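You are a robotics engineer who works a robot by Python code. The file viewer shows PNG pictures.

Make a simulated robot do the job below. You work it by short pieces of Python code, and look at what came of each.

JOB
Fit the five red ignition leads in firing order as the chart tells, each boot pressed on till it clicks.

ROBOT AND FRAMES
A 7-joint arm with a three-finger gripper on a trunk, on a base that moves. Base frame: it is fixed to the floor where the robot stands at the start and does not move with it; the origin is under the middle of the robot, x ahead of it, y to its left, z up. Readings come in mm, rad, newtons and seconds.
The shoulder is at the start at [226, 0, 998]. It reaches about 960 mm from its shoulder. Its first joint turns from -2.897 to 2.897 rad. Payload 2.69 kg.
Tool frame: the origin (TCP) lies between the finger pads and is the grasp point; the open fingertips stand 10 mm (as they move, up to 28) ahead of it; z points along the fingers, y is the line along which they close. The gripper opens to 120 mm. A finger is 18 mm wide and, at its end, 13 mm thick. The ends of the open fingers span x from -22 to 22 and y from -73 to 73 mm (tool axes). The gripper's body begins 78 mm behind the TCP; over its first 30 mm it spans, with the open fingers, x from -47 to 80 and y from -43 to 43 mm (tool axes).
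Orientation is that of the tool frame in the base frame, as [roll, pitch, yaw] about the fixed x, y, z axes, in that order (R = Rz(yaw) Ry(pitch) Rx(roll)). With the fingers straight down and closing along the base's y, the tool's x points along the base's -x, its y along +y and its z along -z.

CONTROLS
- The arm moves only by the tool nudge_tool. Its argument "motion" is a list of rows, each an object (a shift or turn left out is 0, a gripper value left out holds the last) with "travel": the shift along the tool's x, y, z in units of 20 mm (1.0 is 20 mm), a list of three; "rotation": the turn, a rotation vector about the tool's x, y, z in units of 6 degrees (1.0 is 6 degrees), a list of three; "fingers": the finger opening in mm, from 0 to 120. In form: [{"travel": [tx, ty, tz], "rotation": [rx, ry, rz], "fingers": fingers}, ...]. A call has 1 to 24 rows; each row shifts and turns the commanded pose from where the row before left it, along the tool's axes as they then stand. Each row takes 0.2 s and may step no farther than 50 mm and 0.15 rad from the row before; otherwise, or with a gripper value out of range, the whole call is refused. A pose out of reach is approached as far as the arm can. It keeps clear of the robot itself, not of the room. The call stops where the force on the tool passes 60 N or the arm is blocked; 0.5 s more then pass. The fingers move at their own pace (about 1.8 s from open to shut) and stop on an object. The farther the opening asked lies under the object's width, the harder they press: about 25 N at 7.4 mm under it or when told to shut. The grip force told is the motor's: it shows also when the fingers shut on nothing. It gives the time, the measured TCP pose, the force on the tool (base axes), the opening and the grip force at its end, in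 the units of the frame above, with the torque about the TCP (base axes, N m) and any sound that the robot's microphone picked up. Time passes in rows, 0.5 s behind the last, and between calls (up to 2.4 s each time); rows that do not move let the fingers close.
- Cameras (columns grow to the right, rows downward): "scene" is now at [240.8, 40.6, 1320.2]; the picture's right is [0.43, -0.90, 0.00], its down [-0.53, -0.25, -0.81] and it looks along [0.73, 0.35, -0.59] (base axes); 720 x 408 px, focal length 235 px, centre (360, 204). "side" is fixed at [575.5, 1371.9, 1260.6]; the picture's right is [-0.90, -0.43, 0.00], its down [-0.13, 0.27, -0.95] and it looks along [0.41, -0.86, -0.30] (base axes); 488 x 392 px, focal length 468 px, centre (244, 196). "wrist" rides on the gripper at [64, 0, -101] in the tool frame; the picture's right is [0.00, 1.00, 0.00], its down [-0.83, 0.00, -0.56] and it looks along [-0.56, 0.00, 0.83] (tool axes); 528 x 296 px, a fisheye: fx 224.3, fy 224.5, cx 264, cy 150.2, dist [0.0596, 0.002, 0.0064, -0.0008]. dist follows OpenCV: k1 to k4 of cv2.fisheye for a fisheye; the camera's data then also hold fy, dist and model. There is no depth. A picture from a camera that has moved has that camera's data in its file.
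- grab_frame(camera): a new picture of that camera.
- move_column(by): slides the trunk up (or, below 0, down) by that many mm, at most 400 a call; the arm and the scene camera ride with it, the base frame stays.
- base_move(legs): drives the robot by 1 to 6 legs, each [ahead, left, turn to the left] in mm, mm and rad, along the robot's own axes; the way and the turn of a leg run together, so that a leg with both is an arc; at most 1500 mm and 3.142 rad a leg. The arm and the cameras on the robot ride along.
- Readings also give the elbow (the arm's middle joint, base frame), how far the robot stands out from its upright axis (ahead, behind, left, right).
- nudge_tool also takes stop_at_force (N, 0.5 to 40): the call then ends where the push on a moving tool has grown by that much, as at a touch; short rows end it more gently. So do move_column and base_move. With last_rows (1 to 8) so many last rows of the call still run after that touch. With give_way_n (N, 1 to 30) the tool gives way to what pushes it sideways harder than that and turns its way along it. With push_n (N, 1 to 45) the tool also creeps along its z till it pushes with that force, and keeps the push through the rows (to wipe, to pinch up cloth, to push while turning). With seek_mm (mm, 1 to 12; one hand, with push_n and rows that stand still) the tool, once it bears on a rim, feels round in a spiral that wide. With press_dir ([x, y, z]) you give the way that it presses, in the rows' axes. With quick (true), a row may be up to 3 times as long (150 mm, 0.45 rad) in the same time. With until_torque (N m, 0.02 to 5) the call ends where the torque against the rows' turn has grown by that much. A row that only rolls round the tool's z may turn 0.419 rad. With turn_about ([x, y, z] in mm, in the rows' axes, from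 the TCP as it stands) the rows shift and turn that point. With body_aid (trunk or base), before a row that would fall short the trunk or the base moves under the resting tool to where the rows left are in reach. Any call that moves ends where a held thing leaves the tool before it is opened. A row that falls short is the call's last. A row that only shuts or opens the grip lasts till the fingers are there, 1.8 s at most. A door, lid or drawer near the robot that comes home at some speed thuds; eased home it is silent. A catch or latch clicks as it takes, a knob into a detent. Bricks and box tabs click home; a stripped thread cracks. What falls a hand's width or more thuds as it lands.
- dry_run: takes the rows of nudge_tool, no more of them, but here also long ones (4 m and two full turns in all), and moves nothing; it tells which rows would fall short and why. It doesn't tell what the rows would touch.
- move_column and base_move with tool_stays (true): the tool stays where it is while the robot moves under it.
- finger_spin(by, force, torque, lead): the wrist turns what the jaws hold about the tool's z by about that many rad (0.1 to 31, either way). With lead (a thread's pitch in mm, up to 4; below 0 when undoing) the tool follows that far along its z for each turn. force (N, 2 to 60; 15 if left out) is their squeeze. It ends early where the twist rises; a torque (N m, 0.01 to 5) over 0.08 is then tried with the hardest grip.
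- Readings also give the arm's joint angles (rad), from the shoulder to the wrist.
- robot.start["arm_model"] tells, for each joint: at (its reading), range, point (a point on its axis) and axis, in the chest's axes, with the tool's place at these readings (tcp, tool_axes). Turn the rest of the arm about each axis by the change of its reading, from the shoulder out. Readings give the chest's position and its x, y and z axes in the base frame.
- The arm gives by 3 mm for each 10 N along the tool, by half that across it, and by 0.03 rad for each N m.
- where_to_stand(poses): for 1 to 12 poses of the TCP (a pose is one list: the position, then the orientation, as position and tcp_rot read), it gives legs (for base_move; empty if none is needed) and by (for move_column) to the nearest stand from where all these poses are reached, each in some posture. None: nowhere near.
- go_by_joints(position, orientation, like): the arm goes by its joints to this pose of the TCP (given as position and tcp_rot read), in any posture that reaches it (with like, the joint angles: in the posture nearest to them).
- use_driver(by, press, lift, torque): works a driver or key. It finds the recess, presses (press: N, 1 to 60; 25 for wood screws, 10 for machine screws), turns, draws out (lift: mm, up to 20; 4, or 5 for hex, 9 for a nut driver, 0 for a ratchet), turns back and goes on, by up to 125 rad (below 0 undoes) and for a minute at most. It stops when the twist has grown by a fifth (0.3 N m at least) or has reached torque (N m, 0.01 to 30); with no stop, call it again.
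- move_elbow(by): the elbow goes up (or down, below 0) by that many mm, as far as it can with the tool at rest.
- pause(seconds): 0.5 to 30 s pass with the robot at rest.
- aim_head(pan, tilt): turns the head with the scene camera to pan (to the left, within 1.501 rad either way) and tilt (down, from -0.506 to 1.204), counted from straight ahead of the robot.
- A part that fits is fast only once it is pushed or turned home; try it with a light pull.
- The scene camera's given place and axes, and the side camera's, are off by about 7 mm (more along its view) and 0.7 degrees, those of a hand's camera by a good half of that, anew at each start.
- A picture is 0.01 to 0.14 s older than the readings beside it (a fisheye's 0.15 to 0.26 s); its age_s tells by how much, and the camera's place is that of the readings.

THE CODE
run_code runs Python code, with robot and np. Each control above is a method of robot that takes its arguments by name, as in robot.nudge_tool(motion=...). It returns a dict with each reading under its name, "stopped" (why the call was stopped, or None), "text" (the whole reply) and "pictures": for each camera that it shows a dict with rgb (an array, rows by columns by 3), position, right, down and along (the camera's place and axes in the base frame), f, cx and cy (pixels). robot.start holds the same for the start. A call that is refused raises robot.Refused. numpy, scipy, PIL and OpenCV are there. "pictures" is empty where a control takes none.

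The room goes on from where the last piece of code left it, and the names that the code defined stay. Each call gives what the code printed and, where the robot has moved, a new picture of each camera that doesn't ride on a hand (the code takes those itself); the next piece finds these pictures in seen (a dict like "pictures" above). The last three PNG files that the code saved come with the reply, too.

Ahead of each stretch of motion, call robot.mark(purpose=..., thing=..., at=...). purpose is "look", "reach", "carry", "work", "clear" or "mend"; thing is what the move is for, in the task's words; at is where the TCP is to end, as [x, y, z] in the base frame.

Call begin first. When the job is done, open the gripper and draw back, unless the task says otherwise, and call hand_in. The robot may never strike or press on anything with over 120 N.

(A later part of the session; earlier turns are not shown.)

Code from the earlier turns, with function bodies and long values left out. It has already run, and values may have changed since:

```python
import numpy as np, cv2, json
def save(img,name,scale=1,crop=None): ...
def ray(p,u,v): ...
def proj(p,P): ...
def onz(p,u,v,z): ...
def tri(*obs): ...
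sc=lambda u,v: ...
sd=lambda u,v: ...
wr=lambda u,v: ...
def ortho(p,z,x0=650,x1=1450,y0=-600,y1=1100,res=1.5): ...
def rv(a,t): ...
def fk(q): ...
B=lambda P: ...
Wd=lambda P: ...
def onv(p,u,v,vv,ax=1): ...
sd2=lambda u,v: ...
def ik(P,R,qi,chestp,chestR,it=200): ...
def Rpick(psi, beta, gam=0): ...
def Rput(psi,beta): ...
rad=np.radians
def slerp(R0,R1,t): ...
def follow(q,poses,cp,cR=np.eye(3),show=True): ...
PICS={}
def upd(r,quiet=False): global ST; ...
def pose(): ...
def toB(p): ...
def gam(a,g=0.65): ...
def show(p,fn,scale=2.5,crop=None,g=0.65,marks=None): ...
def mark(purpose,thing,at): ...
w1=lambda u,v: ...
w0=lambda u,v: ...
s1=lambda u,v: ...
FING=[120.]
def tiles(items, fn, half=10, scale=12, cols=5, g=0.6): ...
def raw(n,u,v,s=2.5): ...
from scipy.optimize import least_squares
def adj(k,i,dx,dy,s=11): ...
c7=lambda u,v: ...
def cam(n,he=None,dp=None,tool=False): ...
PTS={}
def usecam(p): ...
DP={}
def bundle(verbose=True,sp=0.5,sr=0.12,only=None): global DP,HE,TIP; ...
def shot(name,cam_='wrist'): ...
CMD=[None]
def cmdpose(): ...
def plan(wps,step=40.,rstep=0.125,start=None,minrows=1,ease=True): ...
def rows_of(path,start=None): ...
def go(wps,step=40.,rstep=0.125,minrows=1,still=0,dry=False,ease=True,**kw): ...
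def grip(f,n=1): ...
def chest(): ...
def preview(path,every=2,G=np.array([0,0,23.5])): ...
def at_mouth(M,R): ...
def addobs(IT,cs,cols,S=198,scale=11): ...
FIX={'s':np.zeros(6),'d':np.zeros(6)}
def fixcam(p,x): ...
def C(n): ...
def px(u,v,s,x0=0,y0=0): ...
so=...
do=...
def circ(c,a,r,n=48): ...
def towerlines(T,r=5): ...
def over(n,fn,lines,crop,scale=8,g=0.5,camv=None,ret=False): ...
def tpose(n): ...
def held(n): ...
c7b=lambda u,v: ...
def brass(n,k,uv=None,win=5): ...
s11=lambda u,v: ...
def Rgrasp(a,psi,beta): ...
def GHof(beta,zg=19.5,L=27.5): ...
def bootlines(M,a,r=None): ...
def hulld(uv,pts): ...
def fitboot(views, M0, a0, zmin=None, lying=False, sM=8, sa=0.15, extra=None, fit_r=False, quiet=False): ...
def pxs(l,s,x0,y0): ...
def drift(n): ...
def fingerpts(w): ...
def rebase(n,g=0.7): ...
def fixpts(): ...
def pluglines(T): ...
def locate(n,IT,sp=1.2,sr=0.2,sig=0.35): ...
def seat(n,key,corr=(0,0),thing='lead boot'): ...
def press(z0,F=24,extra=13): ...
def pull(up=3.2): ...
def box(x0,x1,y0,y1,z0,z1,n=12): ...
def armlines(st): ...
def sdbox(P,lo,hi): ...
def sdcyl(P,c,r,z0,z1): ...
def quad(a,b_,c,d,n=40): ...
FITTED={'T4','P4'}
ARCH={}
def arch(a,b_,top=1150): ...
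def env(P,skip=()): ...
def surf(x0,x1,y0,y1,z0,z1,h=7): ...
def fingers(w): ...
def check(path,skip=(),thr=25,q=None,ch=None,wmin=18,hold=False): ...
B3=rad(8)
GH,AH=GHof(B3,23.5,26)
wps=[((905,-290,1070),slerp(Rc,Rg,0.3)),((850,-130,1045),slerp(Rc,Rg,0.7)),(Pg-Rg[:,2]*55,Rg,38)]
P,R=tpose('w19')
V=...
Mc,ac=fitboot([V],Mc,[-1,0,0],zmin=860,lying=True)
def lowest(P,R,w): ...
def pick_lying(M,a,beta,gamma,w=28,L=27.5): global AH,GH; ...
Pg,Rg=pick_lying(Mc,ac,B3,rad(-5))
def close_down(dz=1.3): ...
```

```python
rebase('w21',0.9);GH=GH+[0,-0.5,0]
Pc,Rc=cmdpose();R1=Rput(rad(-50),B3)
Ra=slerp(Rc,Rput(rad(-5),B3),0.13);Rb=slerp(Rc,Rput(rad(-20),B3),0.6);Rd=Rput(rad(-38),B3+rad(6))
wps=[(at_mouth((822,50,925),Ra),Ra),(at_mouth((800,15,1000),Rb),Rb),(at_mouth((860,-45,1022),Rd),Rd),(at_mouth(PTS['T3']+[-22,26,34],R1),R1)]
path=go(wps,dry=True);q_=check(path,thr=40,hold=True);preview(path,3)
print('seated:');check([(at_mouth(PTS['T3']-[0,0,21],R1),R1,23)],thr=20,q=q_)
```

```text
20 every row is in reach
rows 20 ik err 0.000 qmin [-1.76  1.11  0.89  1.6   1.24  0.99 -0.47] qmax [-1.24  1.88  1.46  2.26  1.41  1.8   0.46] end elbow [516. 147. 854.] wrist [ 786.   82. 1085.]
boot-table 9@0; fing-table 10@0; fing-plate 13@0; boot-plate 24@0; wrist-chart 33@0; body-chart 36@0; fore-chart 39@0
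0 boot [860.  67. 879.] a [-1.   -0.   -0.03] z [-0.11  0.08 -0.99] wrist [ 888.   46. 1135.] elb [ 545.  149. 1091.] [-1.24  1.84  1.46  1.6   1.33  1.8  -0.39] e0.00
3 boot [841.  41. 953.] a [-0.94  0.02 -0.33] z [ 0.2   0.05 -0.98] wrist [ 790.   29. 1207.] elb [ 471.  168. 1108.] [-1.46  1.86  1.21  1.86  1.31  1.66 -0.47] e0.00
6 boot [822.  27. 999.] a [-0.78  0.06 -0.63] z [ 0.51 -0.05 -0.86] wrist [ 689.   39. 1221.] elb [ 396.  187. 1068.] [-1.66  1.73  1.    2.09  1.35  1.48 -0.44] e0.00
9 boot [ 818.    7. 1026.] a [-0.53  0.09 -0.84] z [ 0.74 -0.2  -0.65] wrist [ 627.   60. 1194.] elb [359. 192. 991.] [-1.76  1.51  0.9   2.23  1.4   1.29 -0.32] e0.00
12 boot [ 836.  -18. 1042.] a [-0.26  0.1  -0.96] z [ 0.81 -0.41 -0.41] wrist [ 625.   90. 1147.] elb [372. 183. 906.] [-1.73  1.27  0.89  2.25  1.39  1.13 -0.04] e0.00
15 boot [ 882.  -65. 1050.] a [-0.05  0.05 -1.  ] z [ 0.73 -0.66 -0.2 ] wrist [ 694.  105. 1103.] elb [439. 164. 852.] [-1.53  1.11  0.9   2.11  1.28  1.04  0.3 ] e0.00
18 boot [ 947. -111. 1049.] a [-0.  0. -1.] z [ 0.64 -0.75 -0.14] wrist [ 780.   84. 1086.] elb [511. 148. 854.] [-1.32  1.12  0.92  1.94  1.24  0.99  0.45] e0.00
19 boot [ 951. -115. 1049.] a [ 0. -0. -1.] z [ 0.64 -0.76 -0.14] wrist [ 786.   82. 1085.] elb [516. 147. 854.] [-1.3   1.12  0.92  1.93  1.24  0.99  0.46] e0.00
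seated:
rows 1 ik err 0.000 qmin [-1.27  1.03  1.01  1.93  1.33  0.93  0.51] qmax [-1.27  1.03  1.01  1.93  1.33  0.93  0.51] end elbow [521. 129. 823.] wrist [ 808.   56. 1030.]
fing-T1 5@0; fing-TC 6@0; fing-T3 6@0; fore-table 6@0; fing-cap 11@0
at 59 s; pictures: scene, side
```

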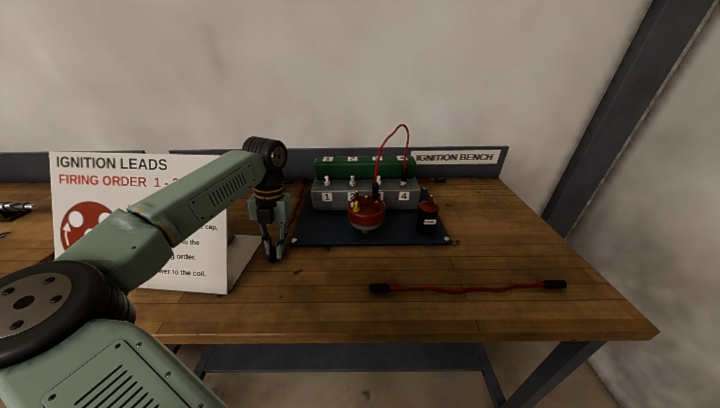

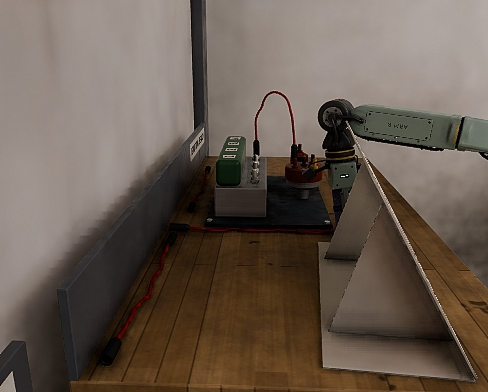

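```python
mark('carry','lead boot to the far left tower',at_mouth(PTS['T3']+[0,0,15],R1))
r=go(wps)
ez=r['elbow'][2]
if ez<930 and not r['stopped']:upd(robot.move_elbow(by=float(min(975-ez,130))))
show(shot('w22'),'w.png');show(shot('s22','scene'),'s.png',5,(220,110,460,280));show(shot('d22','side'),'d.png',4,(150,80,400,280))
```

```text
P [ 936.6  -96.1 1052.5] z [ 0.64 -0.76 -0.14] x [ 0.09 -0.11  0.99] F [-0.3  0.   0. ] T [-0.02  0.04 -0.01] w 18.0 g 24.9 stop None
  q [-1.295, 1.115, 0.916, 1.925, 1.246, 0.99, 0.459] elbow [520. 145. 853.] chest [ 300. -167.  992.]
  >> joints allow a turn about the tool's z of: [2.618, -4.538]
  rows 20 off [0.3 0.6 0.3] [-0.01 -0.06 -0.05]
P [ 936.6  -96.4 1052.8] z [ 0.64 -0.76 -0.14] x [ 0.09 -0.11  0.99] F [ 0.1  0.4 -0.1] T [-0.03  0.06  0.02] w 18.0 g 24.8 stop None
  q [-1.492, 1.494, 1.262, 1.923, 0.726, 0.637, 0.77] elbow [461. 193. 972.] chest [ 299. -165.  990.]
at 65 s; pictures: scene, side, w.png, s.png, d.png
```

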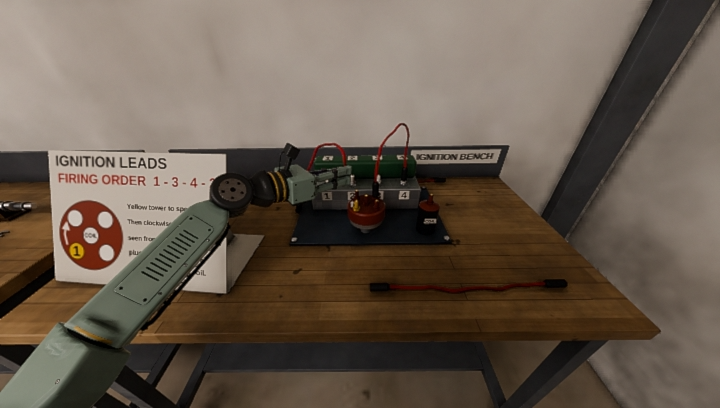

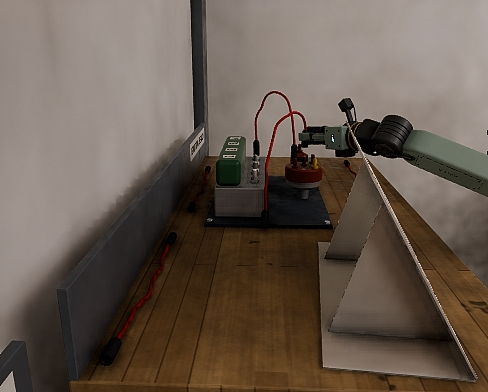

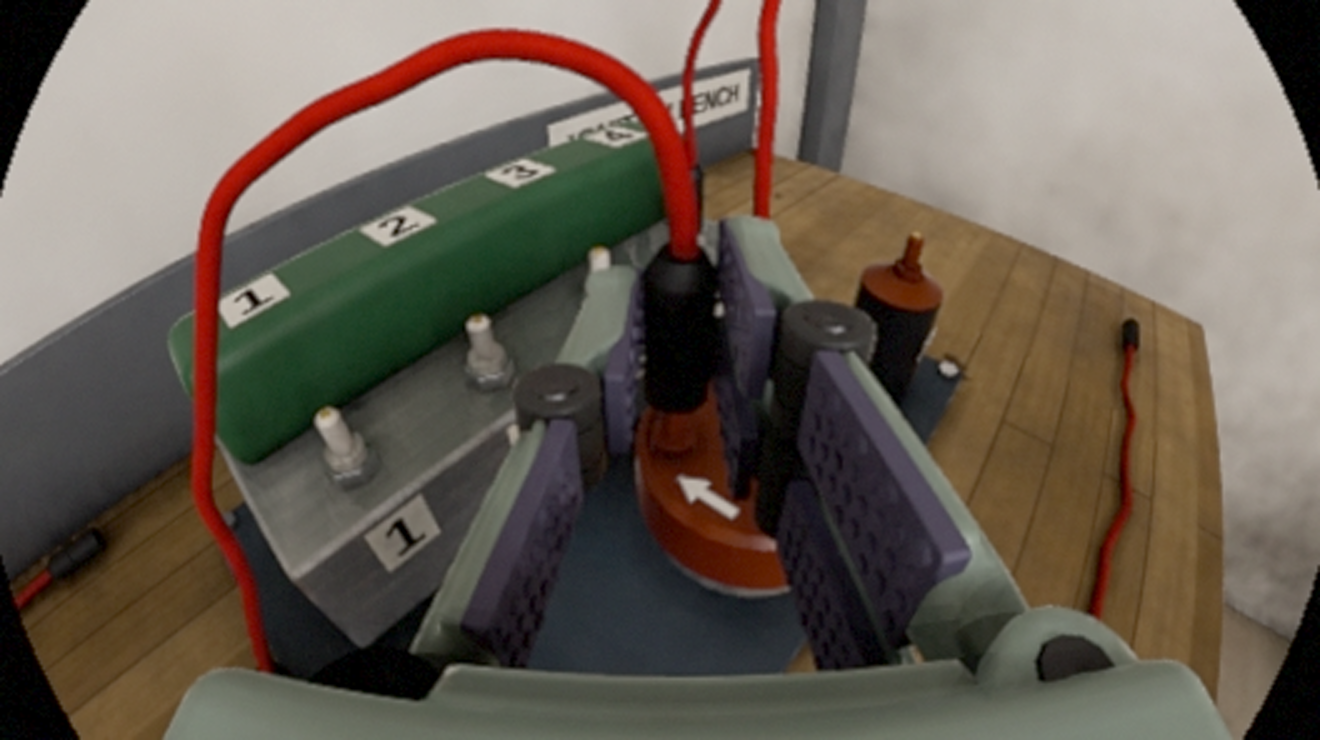

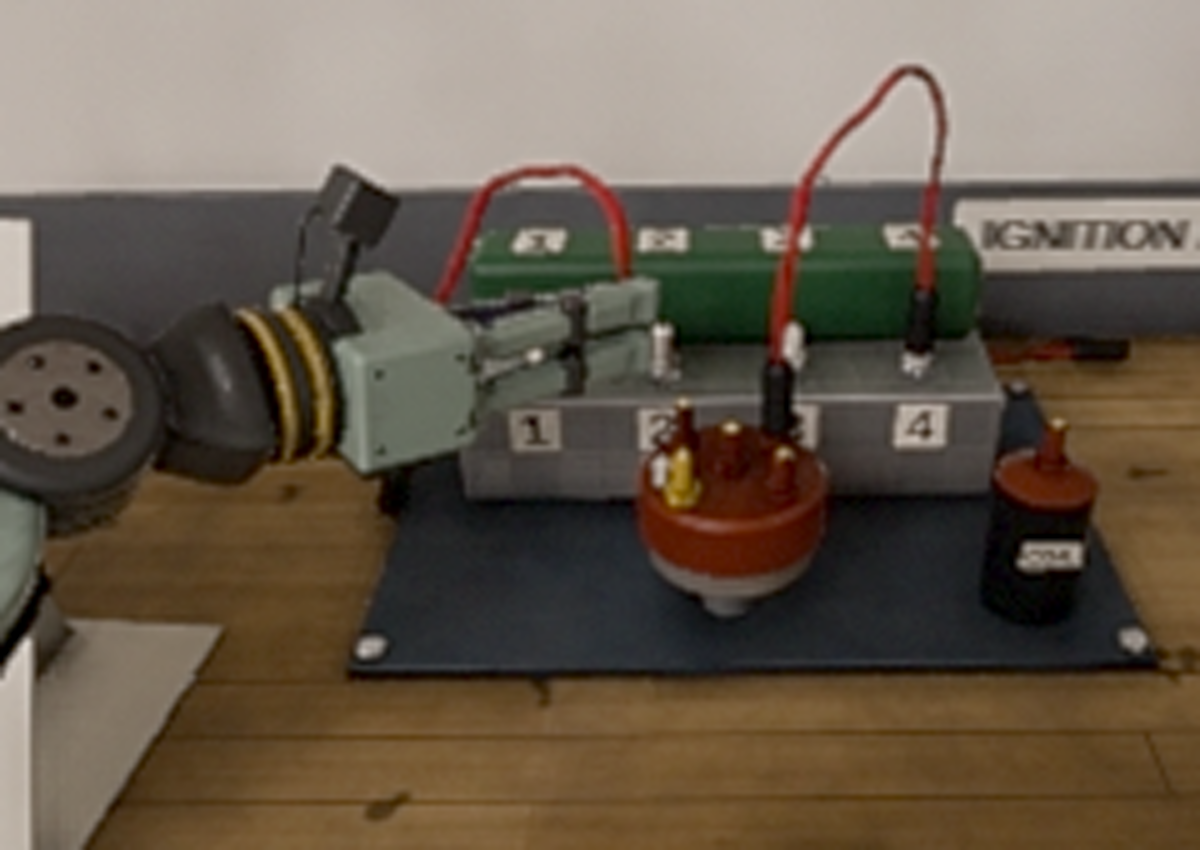

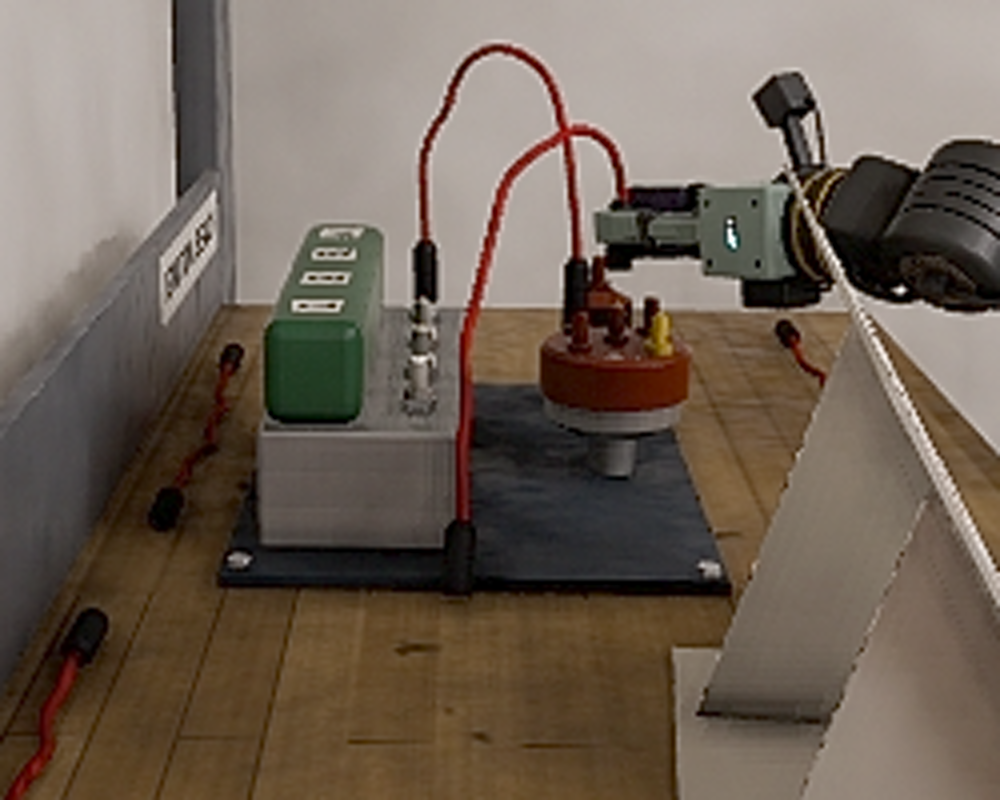

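```python
IT=[brass('w22',k,win=4) for k in('P1','P2','P3','CO','sFR')];tiles(IT,'t.png',half=9,scale=11,cols=5)
locate('w22',IT);M,a=held('w22');print(M-PTS['T3'],a)
over('w22','w2.png',bootlines(M,a)+towerlines(PTS['T3']),(230,85,310,195),scale=9,g=0.55)
```

```text
dp [-1.29  0.02 -0.21  0.1  -0.11 -0.06] res [-0.1  0.3  0.  -0.2  0.3 -0.4 -0.1  0.5 -0.  -0. ]
[-21.94  26.64  35.87] [-0.  0. -1.]
at 65 s; pictures: t.png, w2.png
```

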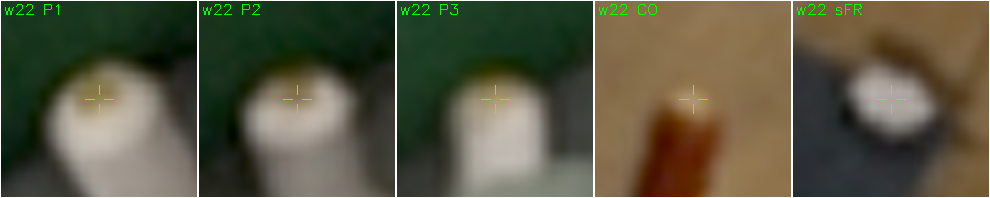

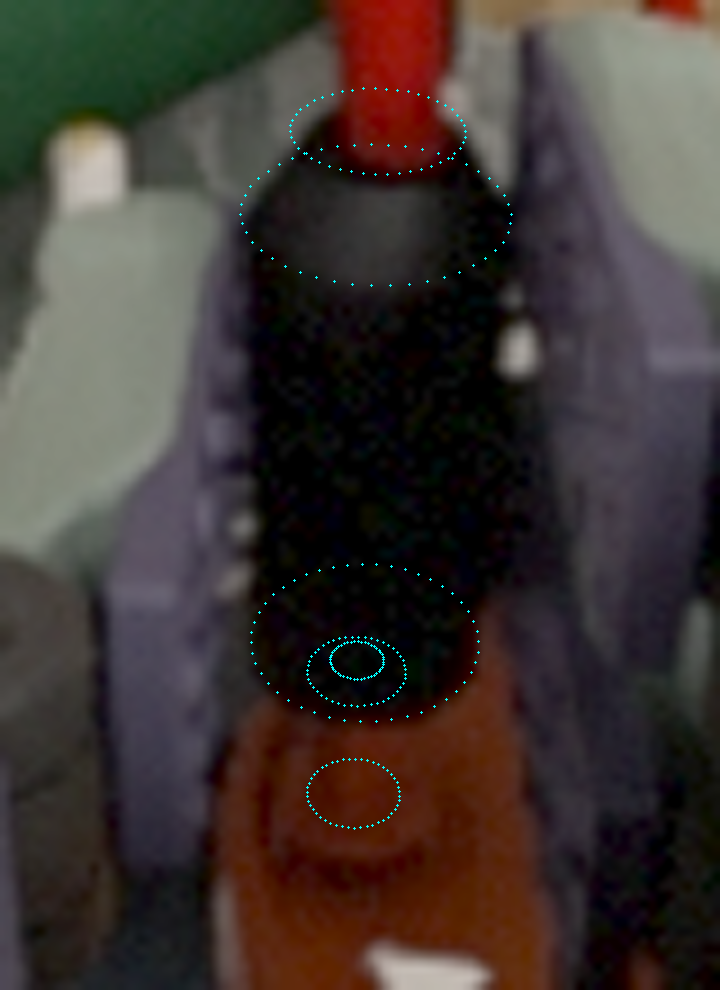

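```python
def approach(n,key,h=15,R=None):
    M,a=held(n);Pc,Rc=cmdpose();D=PTS[key]+[0,0,h]-M
    if R is None:R=Rc
    Pe=Pc+Rc@GH+D-R@GH
    return go([(Pc+(Pe-Pc)*[0.75,0.75,0.4],slerp(Rc,R,0.7)),(Pe,R)],step=22)
approach('w22','T3',16)
shot('w23');IT=[brass('w23',k,win=4) for k in('T3','P1','P2','P3','CO','sFR')];tiles(IT,'t.png',half=9,scale=11,cols=6)
locate('w23',IT);M,a=held('w23');print(M-PTS['T3'],a)
over('w23','w2.png',bootlines(M,a)+towerlines(PTS['T3']),(230,120,310,210),scale=9,g=0.55)
```

```text
P [ 958.2 -123.6 1031.9] z [ 0.64 -0.76 -0.14] x [ 0.09 -0.11  0.99] F [-0.6 -0.8  0.1] T [-0.04  0.01  0.01] w 18.0 g 24.8 stop None
  q [-1.426, 1.489, 1.316, 1.918, 0.773, 0.562, 0.764] elbow [486. 183. 968.] chest [ 299. -165.  990.]
  >> joints allow a turn about the tool's z of: [2.443, -3.142]
  rows 5 off [ 0.  -0.2 -0.5] [ 0.03 -0.02 -0.05]
dp [ 0.36  0.2   1.8   0.12 -0.06 -0.09] res [-0.3 -1.3 -0.2  0.6  0.2  0.   0.3 -0.4  0.2  0.3 -0.1  0.1]
[ 0.32  0.64 16.16] [-0.  0. -1.]
at 67 s; pictures: scene, side, t.png, w2.png
```

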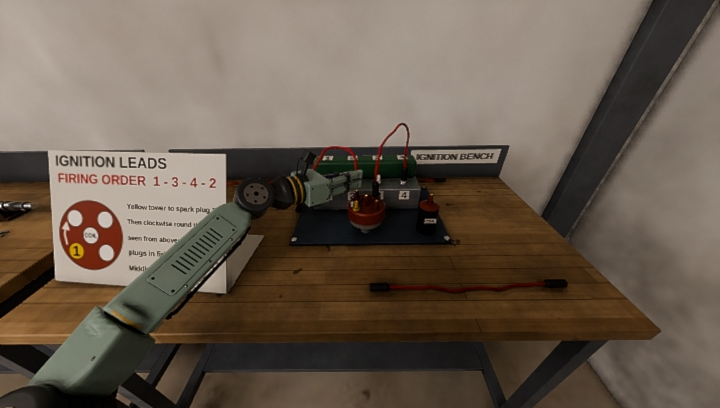

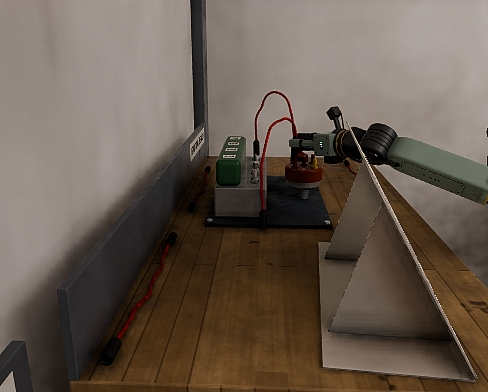

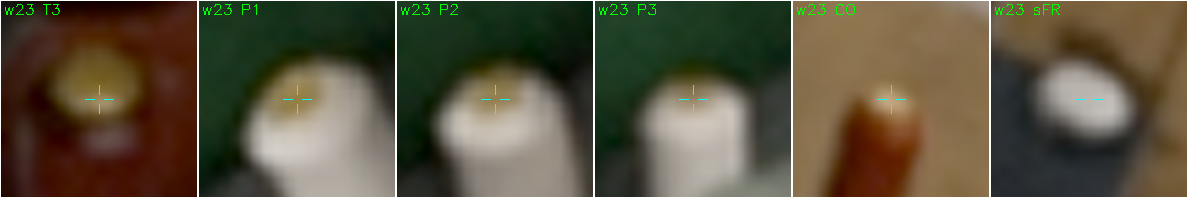

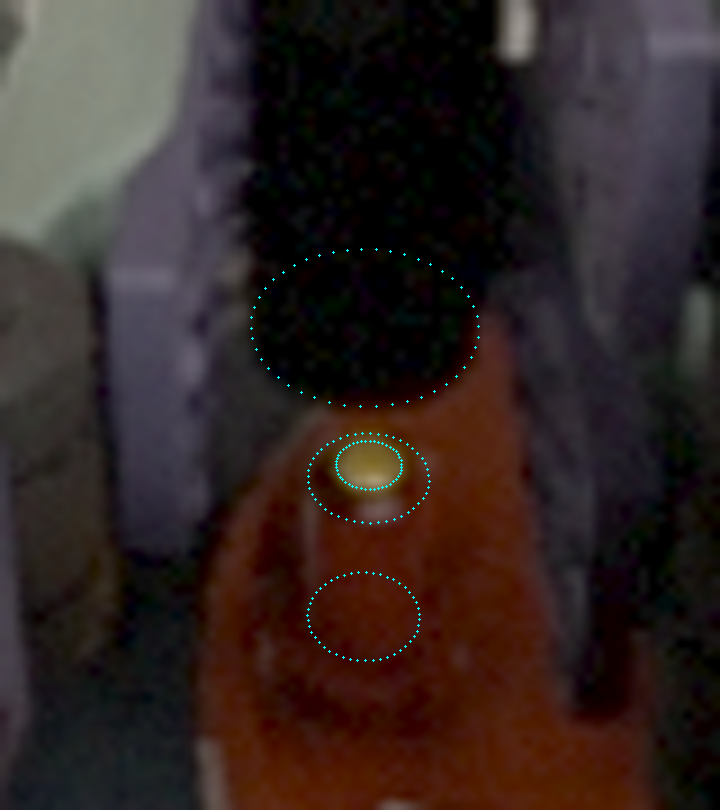

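```python
def fit_on(n,key,corr,thing):
    depth,z0=seat(n,key,corr,thing)
    if depth<=6:print('NOT IN');return False,z0
    r=press(z0)
    if 'snap' not in str(r.get('heard')):print('NO CLICK');return False,z0
    r=pull(3.0)
    ok=r['contact_force'][2]<-3 and not r.get('heard');print('holds',ok);return ok,z0
ok,z0=fit_on('w23','T3',(-0.2,-0.2),'lead boot onto the far left tower')
shot('w24');over('w24','w2.png',bootlines(*held('w24')),(220,80,320,210));show(shot('d24','side'),'d.png',5,(190,80,400,260))
```

```text
P [ 957.3 -124.6 1002.7] z [ 0.64 -0.76 -0.14] x [ 0.09 -0.1   0.99] F [ 0.4 -0.1 -0.6] T [-0.04 -0.01  0.02] w 18.0 g 25.1 stop stopped in row 15: the force on the tool changed by as much as was asked; the commanded pose now lies on the row's line, as far along as the tool got
  q [-1.436, 1.436, 1.356, 1.937, 0.803, 0.546, 0.799] elbow [484. 184. 949.] chest [ 299. -165.  990.]
  >> joints allow a turn about the tool's z of: [2.443, -3.316]
  >> stopped in row 15: the force on the tool changed by as much as was asked; the commanded pose now lies on the row's line, as far along as the tool got
  rows 15 off [-0.4 -0.4  5.5] [-0.05 -0.29  0.23]
depth 13.5
P [ 957.5 -123.5  996.3] z [ 0.64 -0.76 -0.12] x [ 0.08 -0.09  0.99] F [-1.6  2.2  2.4] T [-0.07 -0.02  0.01] w 18.0 g 25.0 stop stopped in row 13: the force on the tool changed by as much as was asked; the commanded pose now lies on the row's line, as far along as the tool got
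  q [-1.438, 1.414, 1.363, 1.941, 0.81, 0.543, 0.812] elbow [482. 183. 939.] chest [ 298. -165.  990.]
  >> joints allow a turn about the tool's z of: [2.443, -3.491]
  >> heard: snap
  >> stopped in row 13: the force on the tool changed by as much as was asked; the commanded pose now lies on the row's line, as far along as the tool got
  rows 13 off [ 0.2  1.1 13.1] [-0.64 -0.3   0.07]
depth 19.9 heard snap
P [ 957.9 -123.6  996.8] z [ 0.63 -0.76 -0.14] x [ 0.09 -0.11  0.99] F [ 2.   1.6 -4.6] T [ 0.06 -0.    0.09] w 18.0 g 25.0 stop None
  q [-1.436, 1.429, 1.361, 1.936, 0.806, 0.555, 0.801] elbow [480. 183. 949.] chest [ 299. -165.  990.]
  >> mean force: [-0.63, 2.5, -3.95]
  >> joints allow a turn about the tool's z of: [2.443, -3.316]
  rows 1 off [ 0.4 -0.1 -2.5] [ 0.65  0.74 -0.46]
rose 0.5
holds True
at 74 s; pictures: scene, side, w2.png, d.png
```

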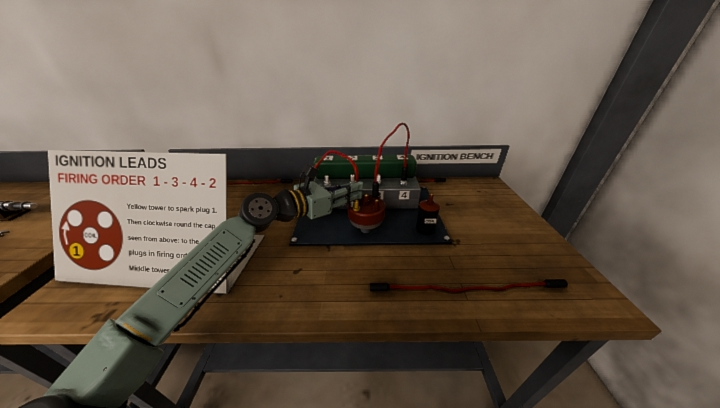

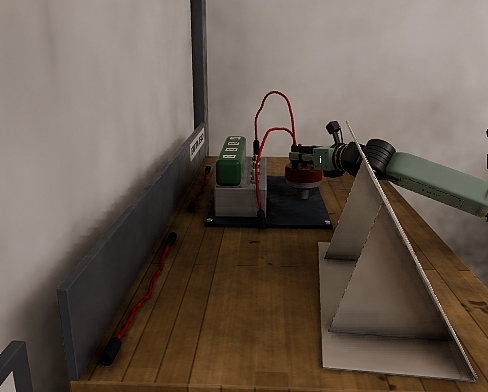

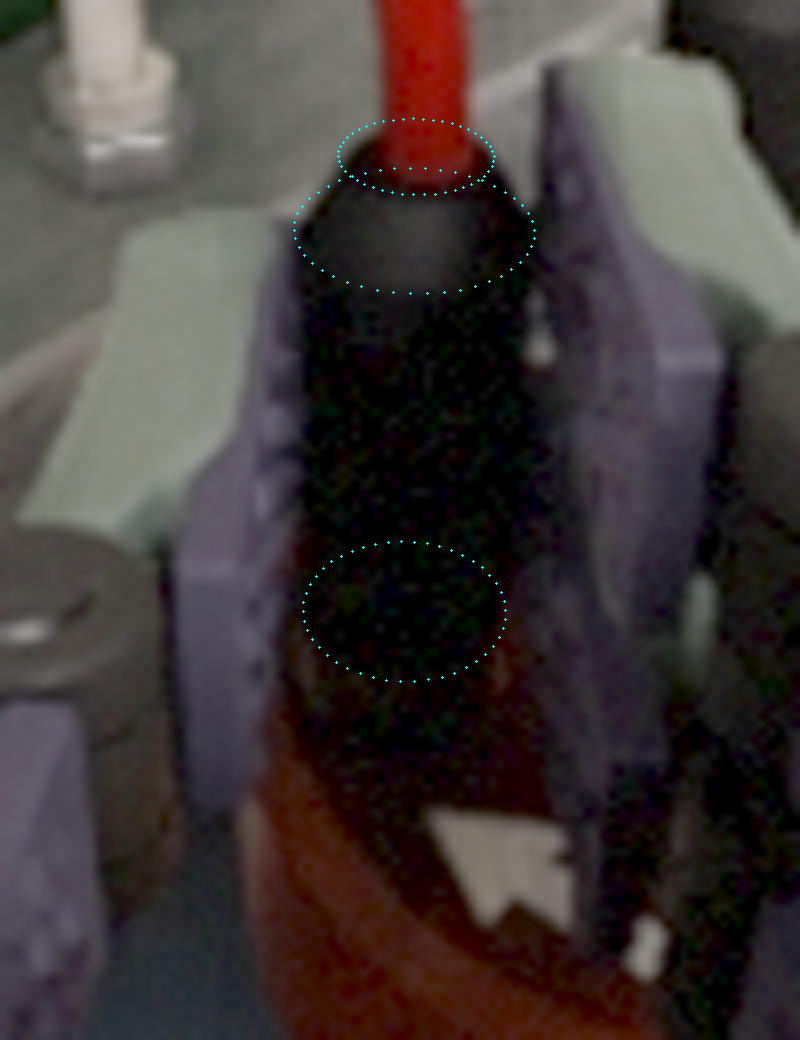

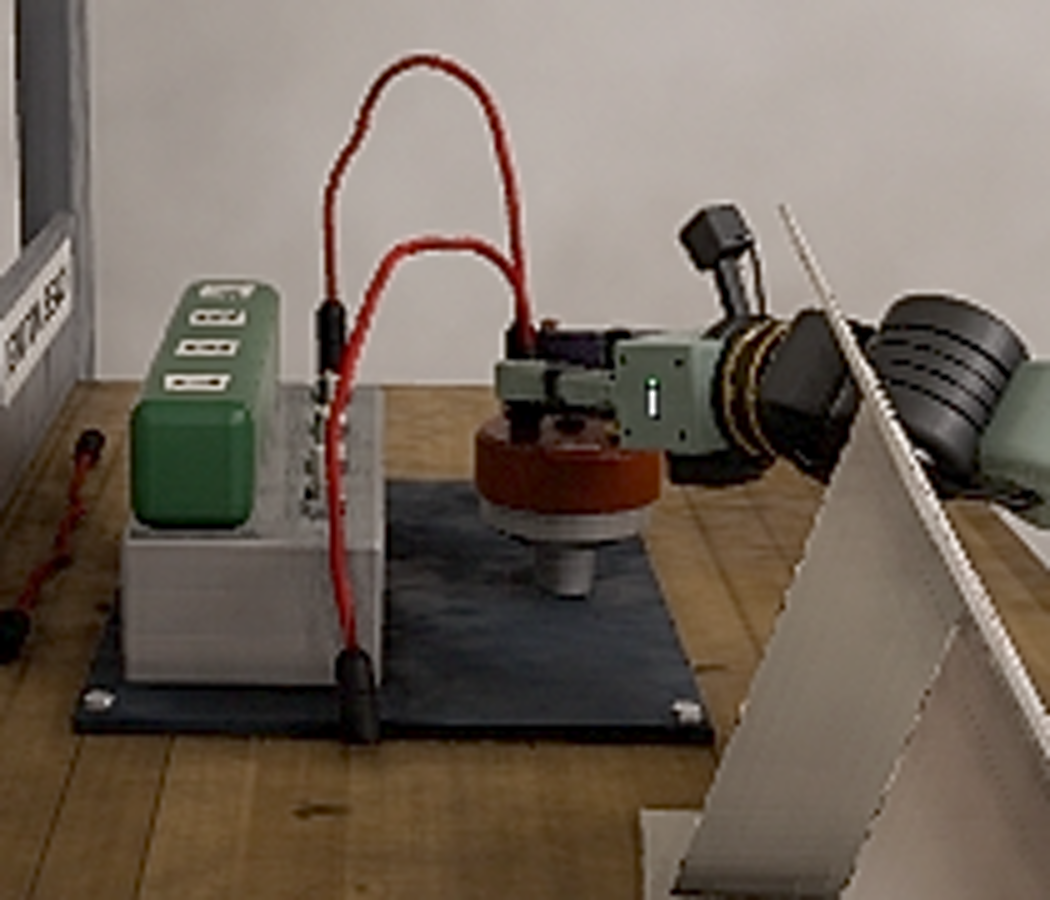

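```python
FITTED.add('T3')
Pc,Rc=cmdpose();h=Rc[:,2]*[1,1,0];h/=np.linalg.norm(h)
mark('clear','lead boot on the far left tower',Pc-45*h+[0,0,35])
grip(23)
go([(Pc-14*h+[0,0,10],Rc),(Pc-45*h+[0,0,35],Rc,32)],step=25)
show(shot('w25'),'w.png');show(shot('s25','scene'),'s.png',8,(260,120,400,250),g=0.55);show(shot('d25','side'),'d.png',10,(235,150,295,240),g=0.55)
```

```text
P [ 958.5 -123.8  997.5] z [ 0.63 -0.76 -0.14] x [ 0.09 -0.11  0.99] F [ 0.1 -0.4 -0.5] T [-0.   -0.01  0.01] w 23.1 g 0.1 stop None
  q [-1.435, 1.428, 1.361, 1.932, 0.806, 0.557, 0.803] elbow [481. 183. 946.] chest [ 299. -165.  990.]
  >> mean force: [-0.06, 0.18, -0.2]
  >> joints allow a turn about the tool's z of: [2.443, -3.491]
P [ 929.1  -90.  1032.2] z [ 0.64 -0.76 -0.14] x [ 0.09 -0.11  0.99] F [-0.7  0.1  0.7] T [ 0.01 -0.03  0.04] w 32.6 g 0.1 stop None
  q [-1.517, 1.443, 1.278, 1.939, 0.75, 0.658, 0.791] elbow [454. 190. 954.] chest [ 299. -165.  990.]
  >> joints allow a turn about the tool's z of: [2.443, -2.967]
  rows 6 off [ 0.7 -0.8 -2.1] [ 0.72  0.75 -0.41]
at 77 s; pictures: scene, side, w.png, s.png, d.png
```

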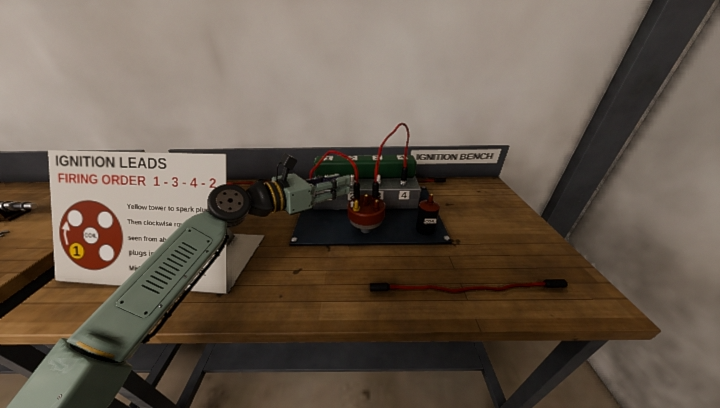

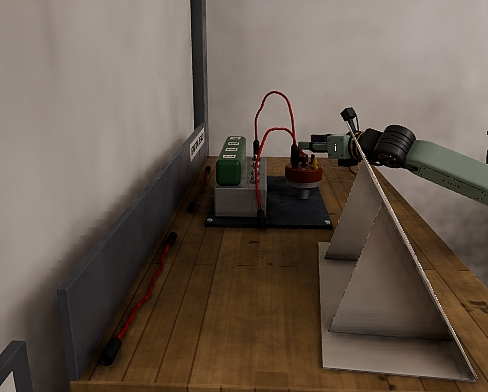

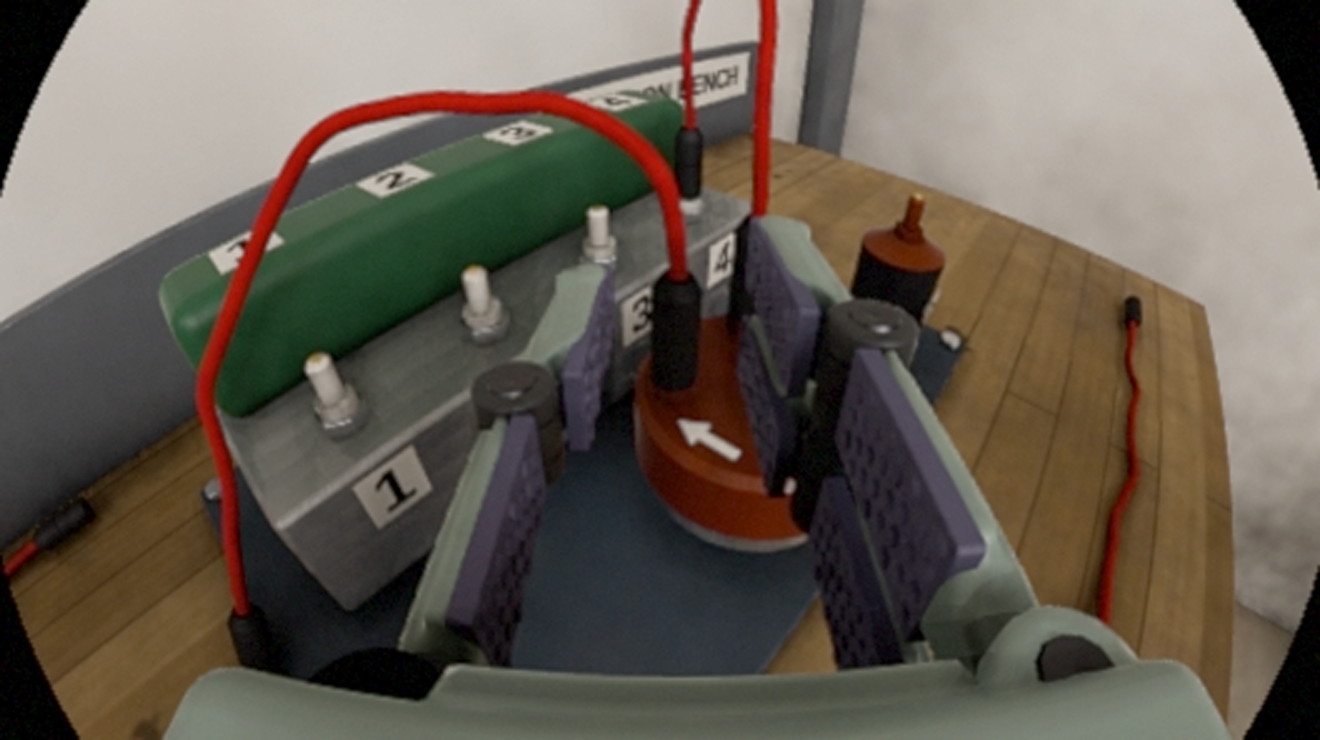

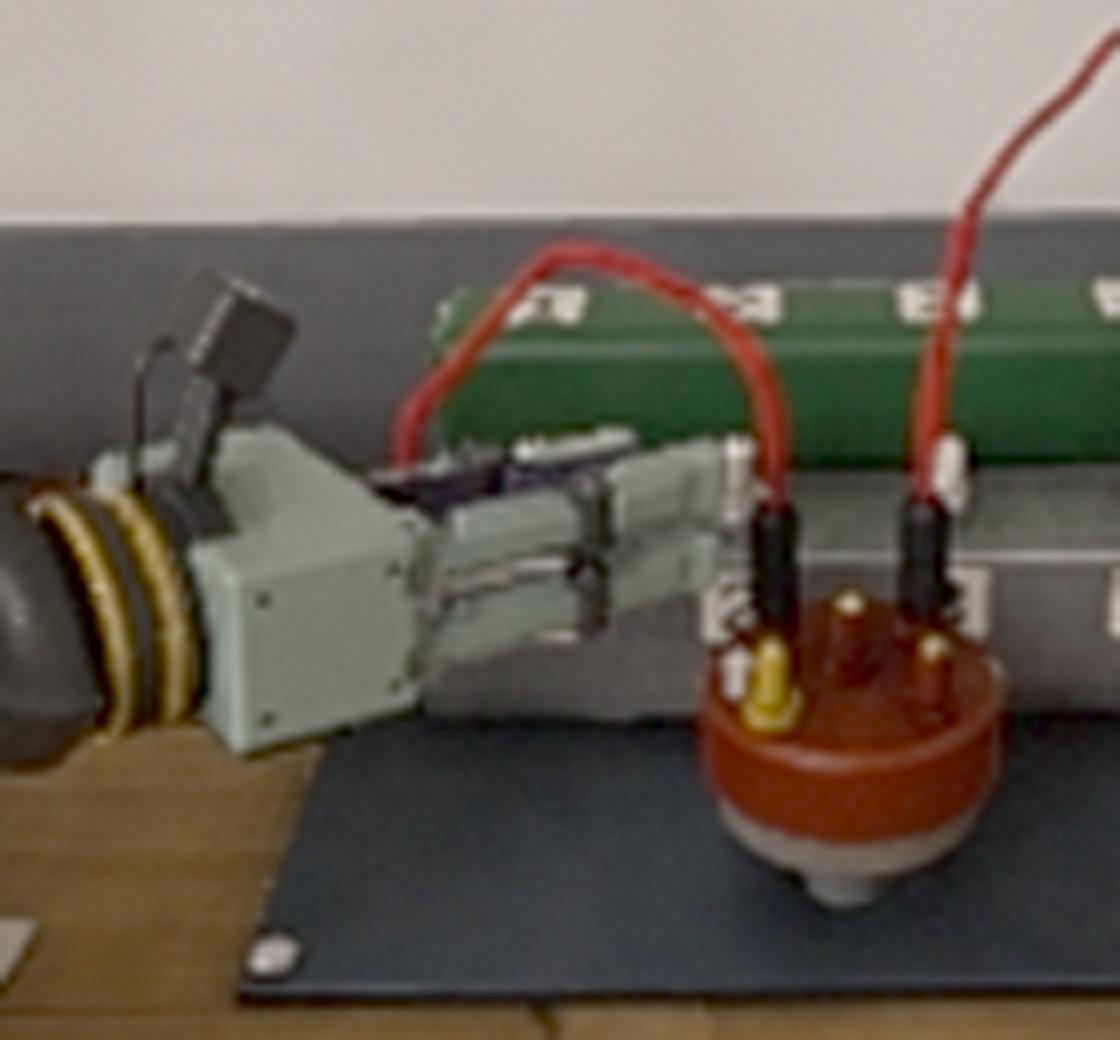

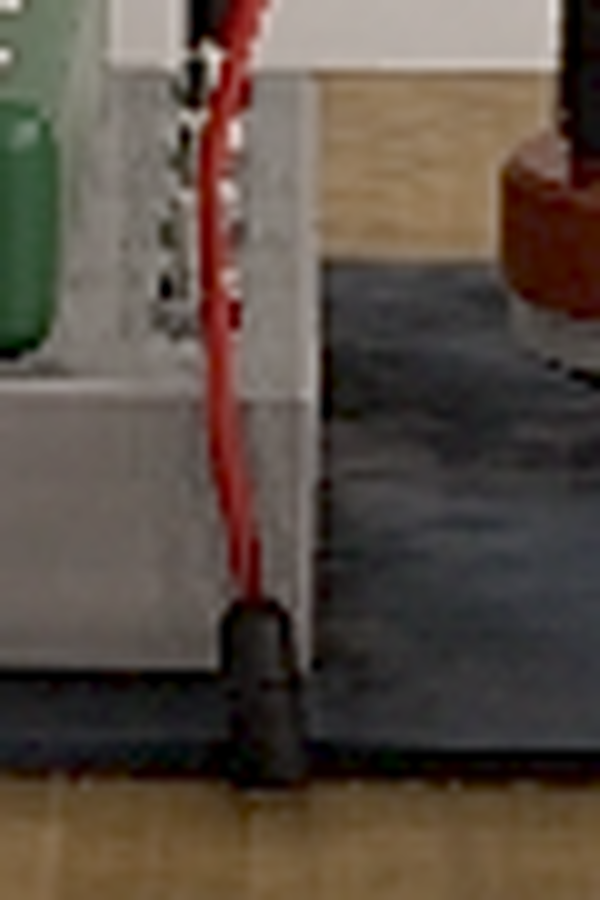

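```python
for key,n,ob in(('s','s6',so),('d','d6',do)):
    f=lambda x:np.r_[np.ravel([proj(fixcam(PICS[n],x),PTS[k])[0]-ob[k] for k in ob])/0.5,x[:3]/[7,7,12],x[3:]/0.7]
    FIX[key]=least_squares(f,np.zeros(6)).x
rebase('w25',0.9)
Vd=(C('d25'),pxs([(222,630),(226,700),(232,770),(293,630),(301,700),(307,770),(270,790),(255,598)],10,235,150),None)
Vw=(C('w25'),pxs([(228,625),(238,655),(263,615)],2.5,0,0),px(242,615,2.5))
Mf,af=fitboot([Vd,Vw],np.array([1055,60,861.]),[-0.1,0,-1],zmin=860,sM=20,sa=0.3)
over('w25','w2.png',bootlines(Mf,af),(70,215,130,285),scale=10)
# lead's arch as it stands
cab=[tri((C('w25'),*px(*a_,2.5)),(C('d24'),*px(*b_,5,190,80))) for a_,b_ in(((520,100),(465,243)),((320,130),(392,262)),((205,395),(335,425)))];print(cab)
B4=rad(38);GH,AH=GHof(B4,18.5,27.5)
for hd in(0,10,20):
    R2=Rgrasp(af,rad(hd),B4);Pg=Mf-R2@GH;print('grasp',hd,Pg.round(),R2[:,2]);q_=check([(Pg-R2[:,2]*60,R2,34),(Pg,R2,34)],thr=35)
for hd in(-55,-65,-75,-85):
    R3=Rput(rad(hd),B4);print('P3',hd);check([(at_mouth(PTS['P3']+[0,0,z],R3),R3,24) for z in(30,-22)],thr=35,q=q_)
```

```text
M [1055.    56.6  863.5] a [-0.14  0.34 -0.93] r 8.70 sd [0.75 1.34 0.55 0.04 0.04 0.05] cost 4.5
[(array([1008.49, -111.58, 1070.06]), [0.1, 0.1]), (array([1045.35,  -66.43, 1068.7 ]), [1.2, 1.2]), (array([1069.54,   -2.67,  999.13]), [1.7, 1.7])]
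grasp 0 [1046.   43.  902.] [ 0.7   0.25 -0.67]
rows 2 ik err 0.000 qmin [-1.28  2.07  1.71  1.77  1.86  0.81 -0.79] qmax [-1.16  2.16  1.82  1.9   1.94  0.84 -0.78] end elbow [ 558.  115. 1154.] wrist [ 882.  -15. 1060.]
fing-block -6@1; fing-plate -4@1; fing-table -2@1
grasp 10 [1046.   40.  901.] [ 0.69  0.37 -0.63]
rows 2 ik err 0.000 qmin [-1.2   2.07  1.73  1.8   2.01  0.95 -1.06] qmax [-1.1   2.16  1.84  1.94  2.08  1.   -1.04] end elbow [ 573.  106. 1153.] wrist [ 885.  -46. 1049.]
fing-block -9@1; fing-plate -4@1; fing-table -3@1; body-block 30@1
grasp 20 [1047.   38.  900.] [ 0.65  0.48 -0.58]
rows 2 ik err 0.000 qmin [-1.09  2.07  1.78  1.79  2.09  1.09 -1.27] qmax [-1.03  2.16  1.87  1.94  2.16  1.16 -1.24] end elbow [ 593.   92. 1153.] wrist [ 892.  -75. 1037.]
fing-block -12@1; fing-plate -4@1; fing-table -3@1; body-block 20@1; wrist-T1 34@1; body-cap 35@0
P3 -55
rows 2 ik err 0.000 qmin [-0.92  1.73  1.31  1.31  0.97  0.99  0.53] qmax [-0.89  1.8   1.36  1.39  1.01  1.07  0.54] end elbow [ 641.   96. 1055.] wrist [ 964.  -41. 1143.]
fing-cover 3@1; fing-P3 6@1; body-T3 18@1; fing-block 20@1; fing-T3 25@1; body-arch4 28@0; fing-P2 34@1; body-T4 35@1
P3 -65
rows 2 ik err 0.000 qmin [-0.84  1.7   1.29  1.13  0.88  1.17  0.77] qmax [-0.81  1.77  1.32  1.22  0.92  1.24  0.78] end elbow [ 661.   78. 1044.] wrist [ 994.  -24. 1143.]
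fing-cover 3@1; fing-P3 6@1; fing-block 20@1; body-T3 22@1; fing-T3 32@1; body-cover 34@1
P3 -75
rows 2 ik err 0.000 qmin [-0.74  1.69  1.27  0.91  0.82  1.36  0.98] qmax [-0.69  1.77  1.3   1.01  0.85  1.43  1.  ] end elbow [ 685.   50. 1042.] wrist [1027.  -12. 1143.]
fing-cover 4@1; fing-P3 6@1; body-cover 18@1; fing-block 20@1
P3 -85
rows 2 ik err 0.000 qmin [-0.59  1.71  1.29  0.56  0.79  1.58  1.22] qmax [-0.51  1.79  1.3   0.72  0.81  1.67  1.22] end elbow [ 712.    5. 1048.] wrist [1061.   -6. 1143.]
fing-cover 1@1; fing-P3 6@1; body-cover 12@1; fing-block 20@1
at 77 s; pictures: w2.png
```

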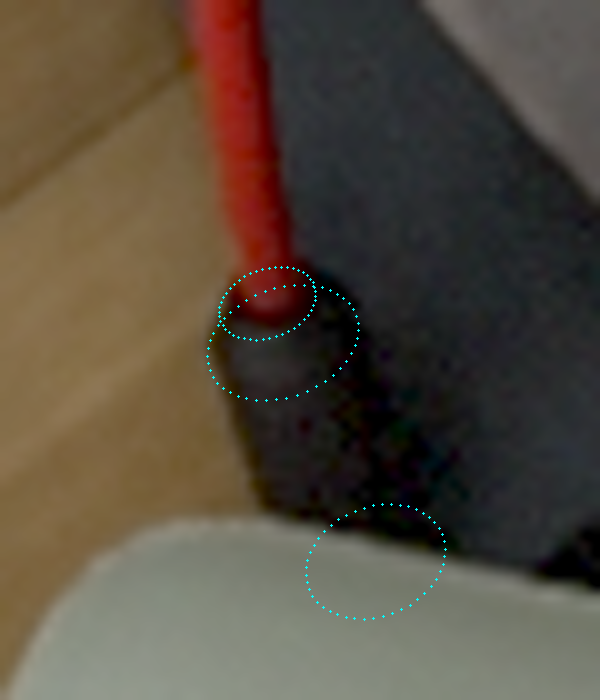

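```python
print('plate corner',tri((C('w19'),*px(768,149,2.5)),(C('w3'),*px(567,471,2.5)),(C('w1'),*px(1243,318,2.5))))
print('plate FR',tri((C('w1'),*px(521,300,2.5)),(C('w2'),*px(318,118,2.5)),(C('w7'),*px(993,428,2.5))))
print('block bottom corner',tri((C('w25'),*px(349,609,2.5)),(C('w6'),*px(307,646,2.5)),(C('w3'),*px(272,421,2.5))), PTS['bc'])
print('cover corner bottom',tri((C('w25'),*px(235,417,2.5)),(C('w18'),*px(225,176,2.5)),(C('w7'),*px(112,516,2.5))))
B4=rad(30);GH,AH=GHof(B4,21.5,32)
aup=np.array([-0.14,0.05,-0.99]);aup/=np.linalg.norm(aup)
Gp=Mf-27*af;Mup=Gp+[0,1.5,0]+27*aup;Mup[2]=862.5;print(Gp,Mup)
for hd in(-5,0,5):
    R2=Rgrasp(aup,rad(hd),B4);Pg=Mup-R2@GH;print('grasp',hd,Pg.round(),R2[:,2]);q_=check([(Pg-R2[:,2]*60,R2,36),(Pg,R2,36)],thr=35)
    X=(np.array([Mf-t*af for t in(5,15,25,38,44,55,70)])-Pg)@R2;print(X.round(1).tolist())
```

```text
plate corner (array([891.09,  42.23, 868.96]), [0.6, 1.6, 2.1])
plate FR (array([ 897.48, -395.3 ,  869.02]), [0.4, 0.8, 0.4])
block bottom corner (array([1048.38,    3.09,  873.4 ]), [1.4, 1.2, 0.2]) [1047.37    3.66  944.25]
cover corner bottom (array([1111.29,   -4.94,  954.16]), [0.9, 2.6, 1.8])
[1058.67   47.43  888.6 ] [1054.89   50.28  862.5 ]
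grasp -5 [1043.   50.  907.] [ 0.78 -0.05 -0.62]
rows 2 ik err 0.000 qmin [-1.45  2.1   1.75  1.75  1.5   0.37 -0.59] qmax [-1.28  2.16  1.88  1.88  1.59  0.4  -0.53] end elbow [ 520.  129. 1162.] wrist [ 858.   60. 1053.]
fing-plate 3@1; fing-block 6@1; fing-table 12@1; wrist-chart 22@1; fore-chart 28@1
[[-23.2, -4.8, 34.4], [-14.8, -2.0, 29.9], [-6.4, 0.9, 25.3], [4.6, 4.7, 19.5], [9.7, 6.4, 16.7], [18.9, 9.6, 11.8], [31.6, 14.0, 5.0]]
grasp 0 [1042.   48.  907.] [ 0.79  0.03 -0.62]
rows 2 ik err 0.987 qmin [-1.15  2.16  2.23  1.89 -0.51 -0.07  0.1 ] qmax [-0.98  2.16  2.39  2.06  0.33 -0.01  1.04] end elbow [ 593.   81. 1170.] wrist [837.  11. 912.]
wrist-table 2@1; fing-plate 2@1; fing-block 3@1; fore-table 10@1; fing-table 11@1; wrist-plate 22@1; fore-plate 30@1
[[-23.0, -4.9, 34.8], [-14.7, -2.0, 30.0], [-6.4, 0.9, 25.3], [4.4, 4.7, 19.1], [9.4, 6.5, 16.2], [18.5, 9.7, 11.0], [31.0, 14.0, 3.9]]
grasp 5 [1043.   46.  907.] [ 0.78  0.11 -0.61]
rows 2 ik err 1.374 qmin [-1.06  2.16  2.26  1.99 -0.62 -0.14 -0.13] qmax [-0.9   2.16  2.45  2.17  0.29  0.01  0.99] end elbow [ 612.   66. 1169.] wrist [815. -31. 885.]
wrist-table -25@1; fore-table -17@1; fing-block 1@1; fing-plate 2@1; fing-table 11@1; wrist-plate 31@1
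[[-22.8, -4.8, 35.2], [-14.6, -1.9, 30.2], [-6.4, 0.9, 25.2], [4.2, 4.7, 18.7], [9.1, 6.5, 15.8], [18.1, 9.6, 10.3], [30.3, 14.0, 2.8]]
at 77 s; pictures: none, as the robot has not moved
```

```python
ARCH['3free']=plan([(p_,np.eye(3)) for p_ in[(985,-130,1055),(1008,-111,1070),(1045,-66,1069),(1070,-3,999),(1066,25,940)]],step=5,start=(np.array([973,-140,1011.]),np.eye(3)))
ARCH['3free']=np.array([p_[0] for p_ in ARCH['3free']])
Mup[1]=52.5
R2=Rgrasp(aup,rad(2),B4);Pg=Mup-R2@GH;Pc,Rc=cmdpose()
wps=[((945,-30,1005),slerp(Rc,R2,0.55)),(Pg-R2[:,2]*52,R2,37)]
path=go(wps,dry=True);q_=check(path+[(Pg-R2[:,2]*25,R2,37),(Pg,R2,37)],thr=45);print(q_)
```

```text
12 every row is in reach
rows 14 ik err 0.000 qmin [-1.66  1.47  1.29  1.79  0.76  0.18 -0.93] qmax [-1.28  2.16  1.83  2.08  1.89  0.62  0.75] end elbow [ 524.  131. 1155.] wrist [ 857.   35. 1052.]
fing-plate 2@13; fing-block 4@13; fing-table 11@13; fing-arch3free 15@12; fing-T1 23@0; fing-T3 36@0; wrist-chart 37@0; fing-cap 39@3; fore-chart 45@0
[-1.28  2.07  1.83  1.79  1.89  0.51 -0.93]
at 77 s; pictures: scene, side
```

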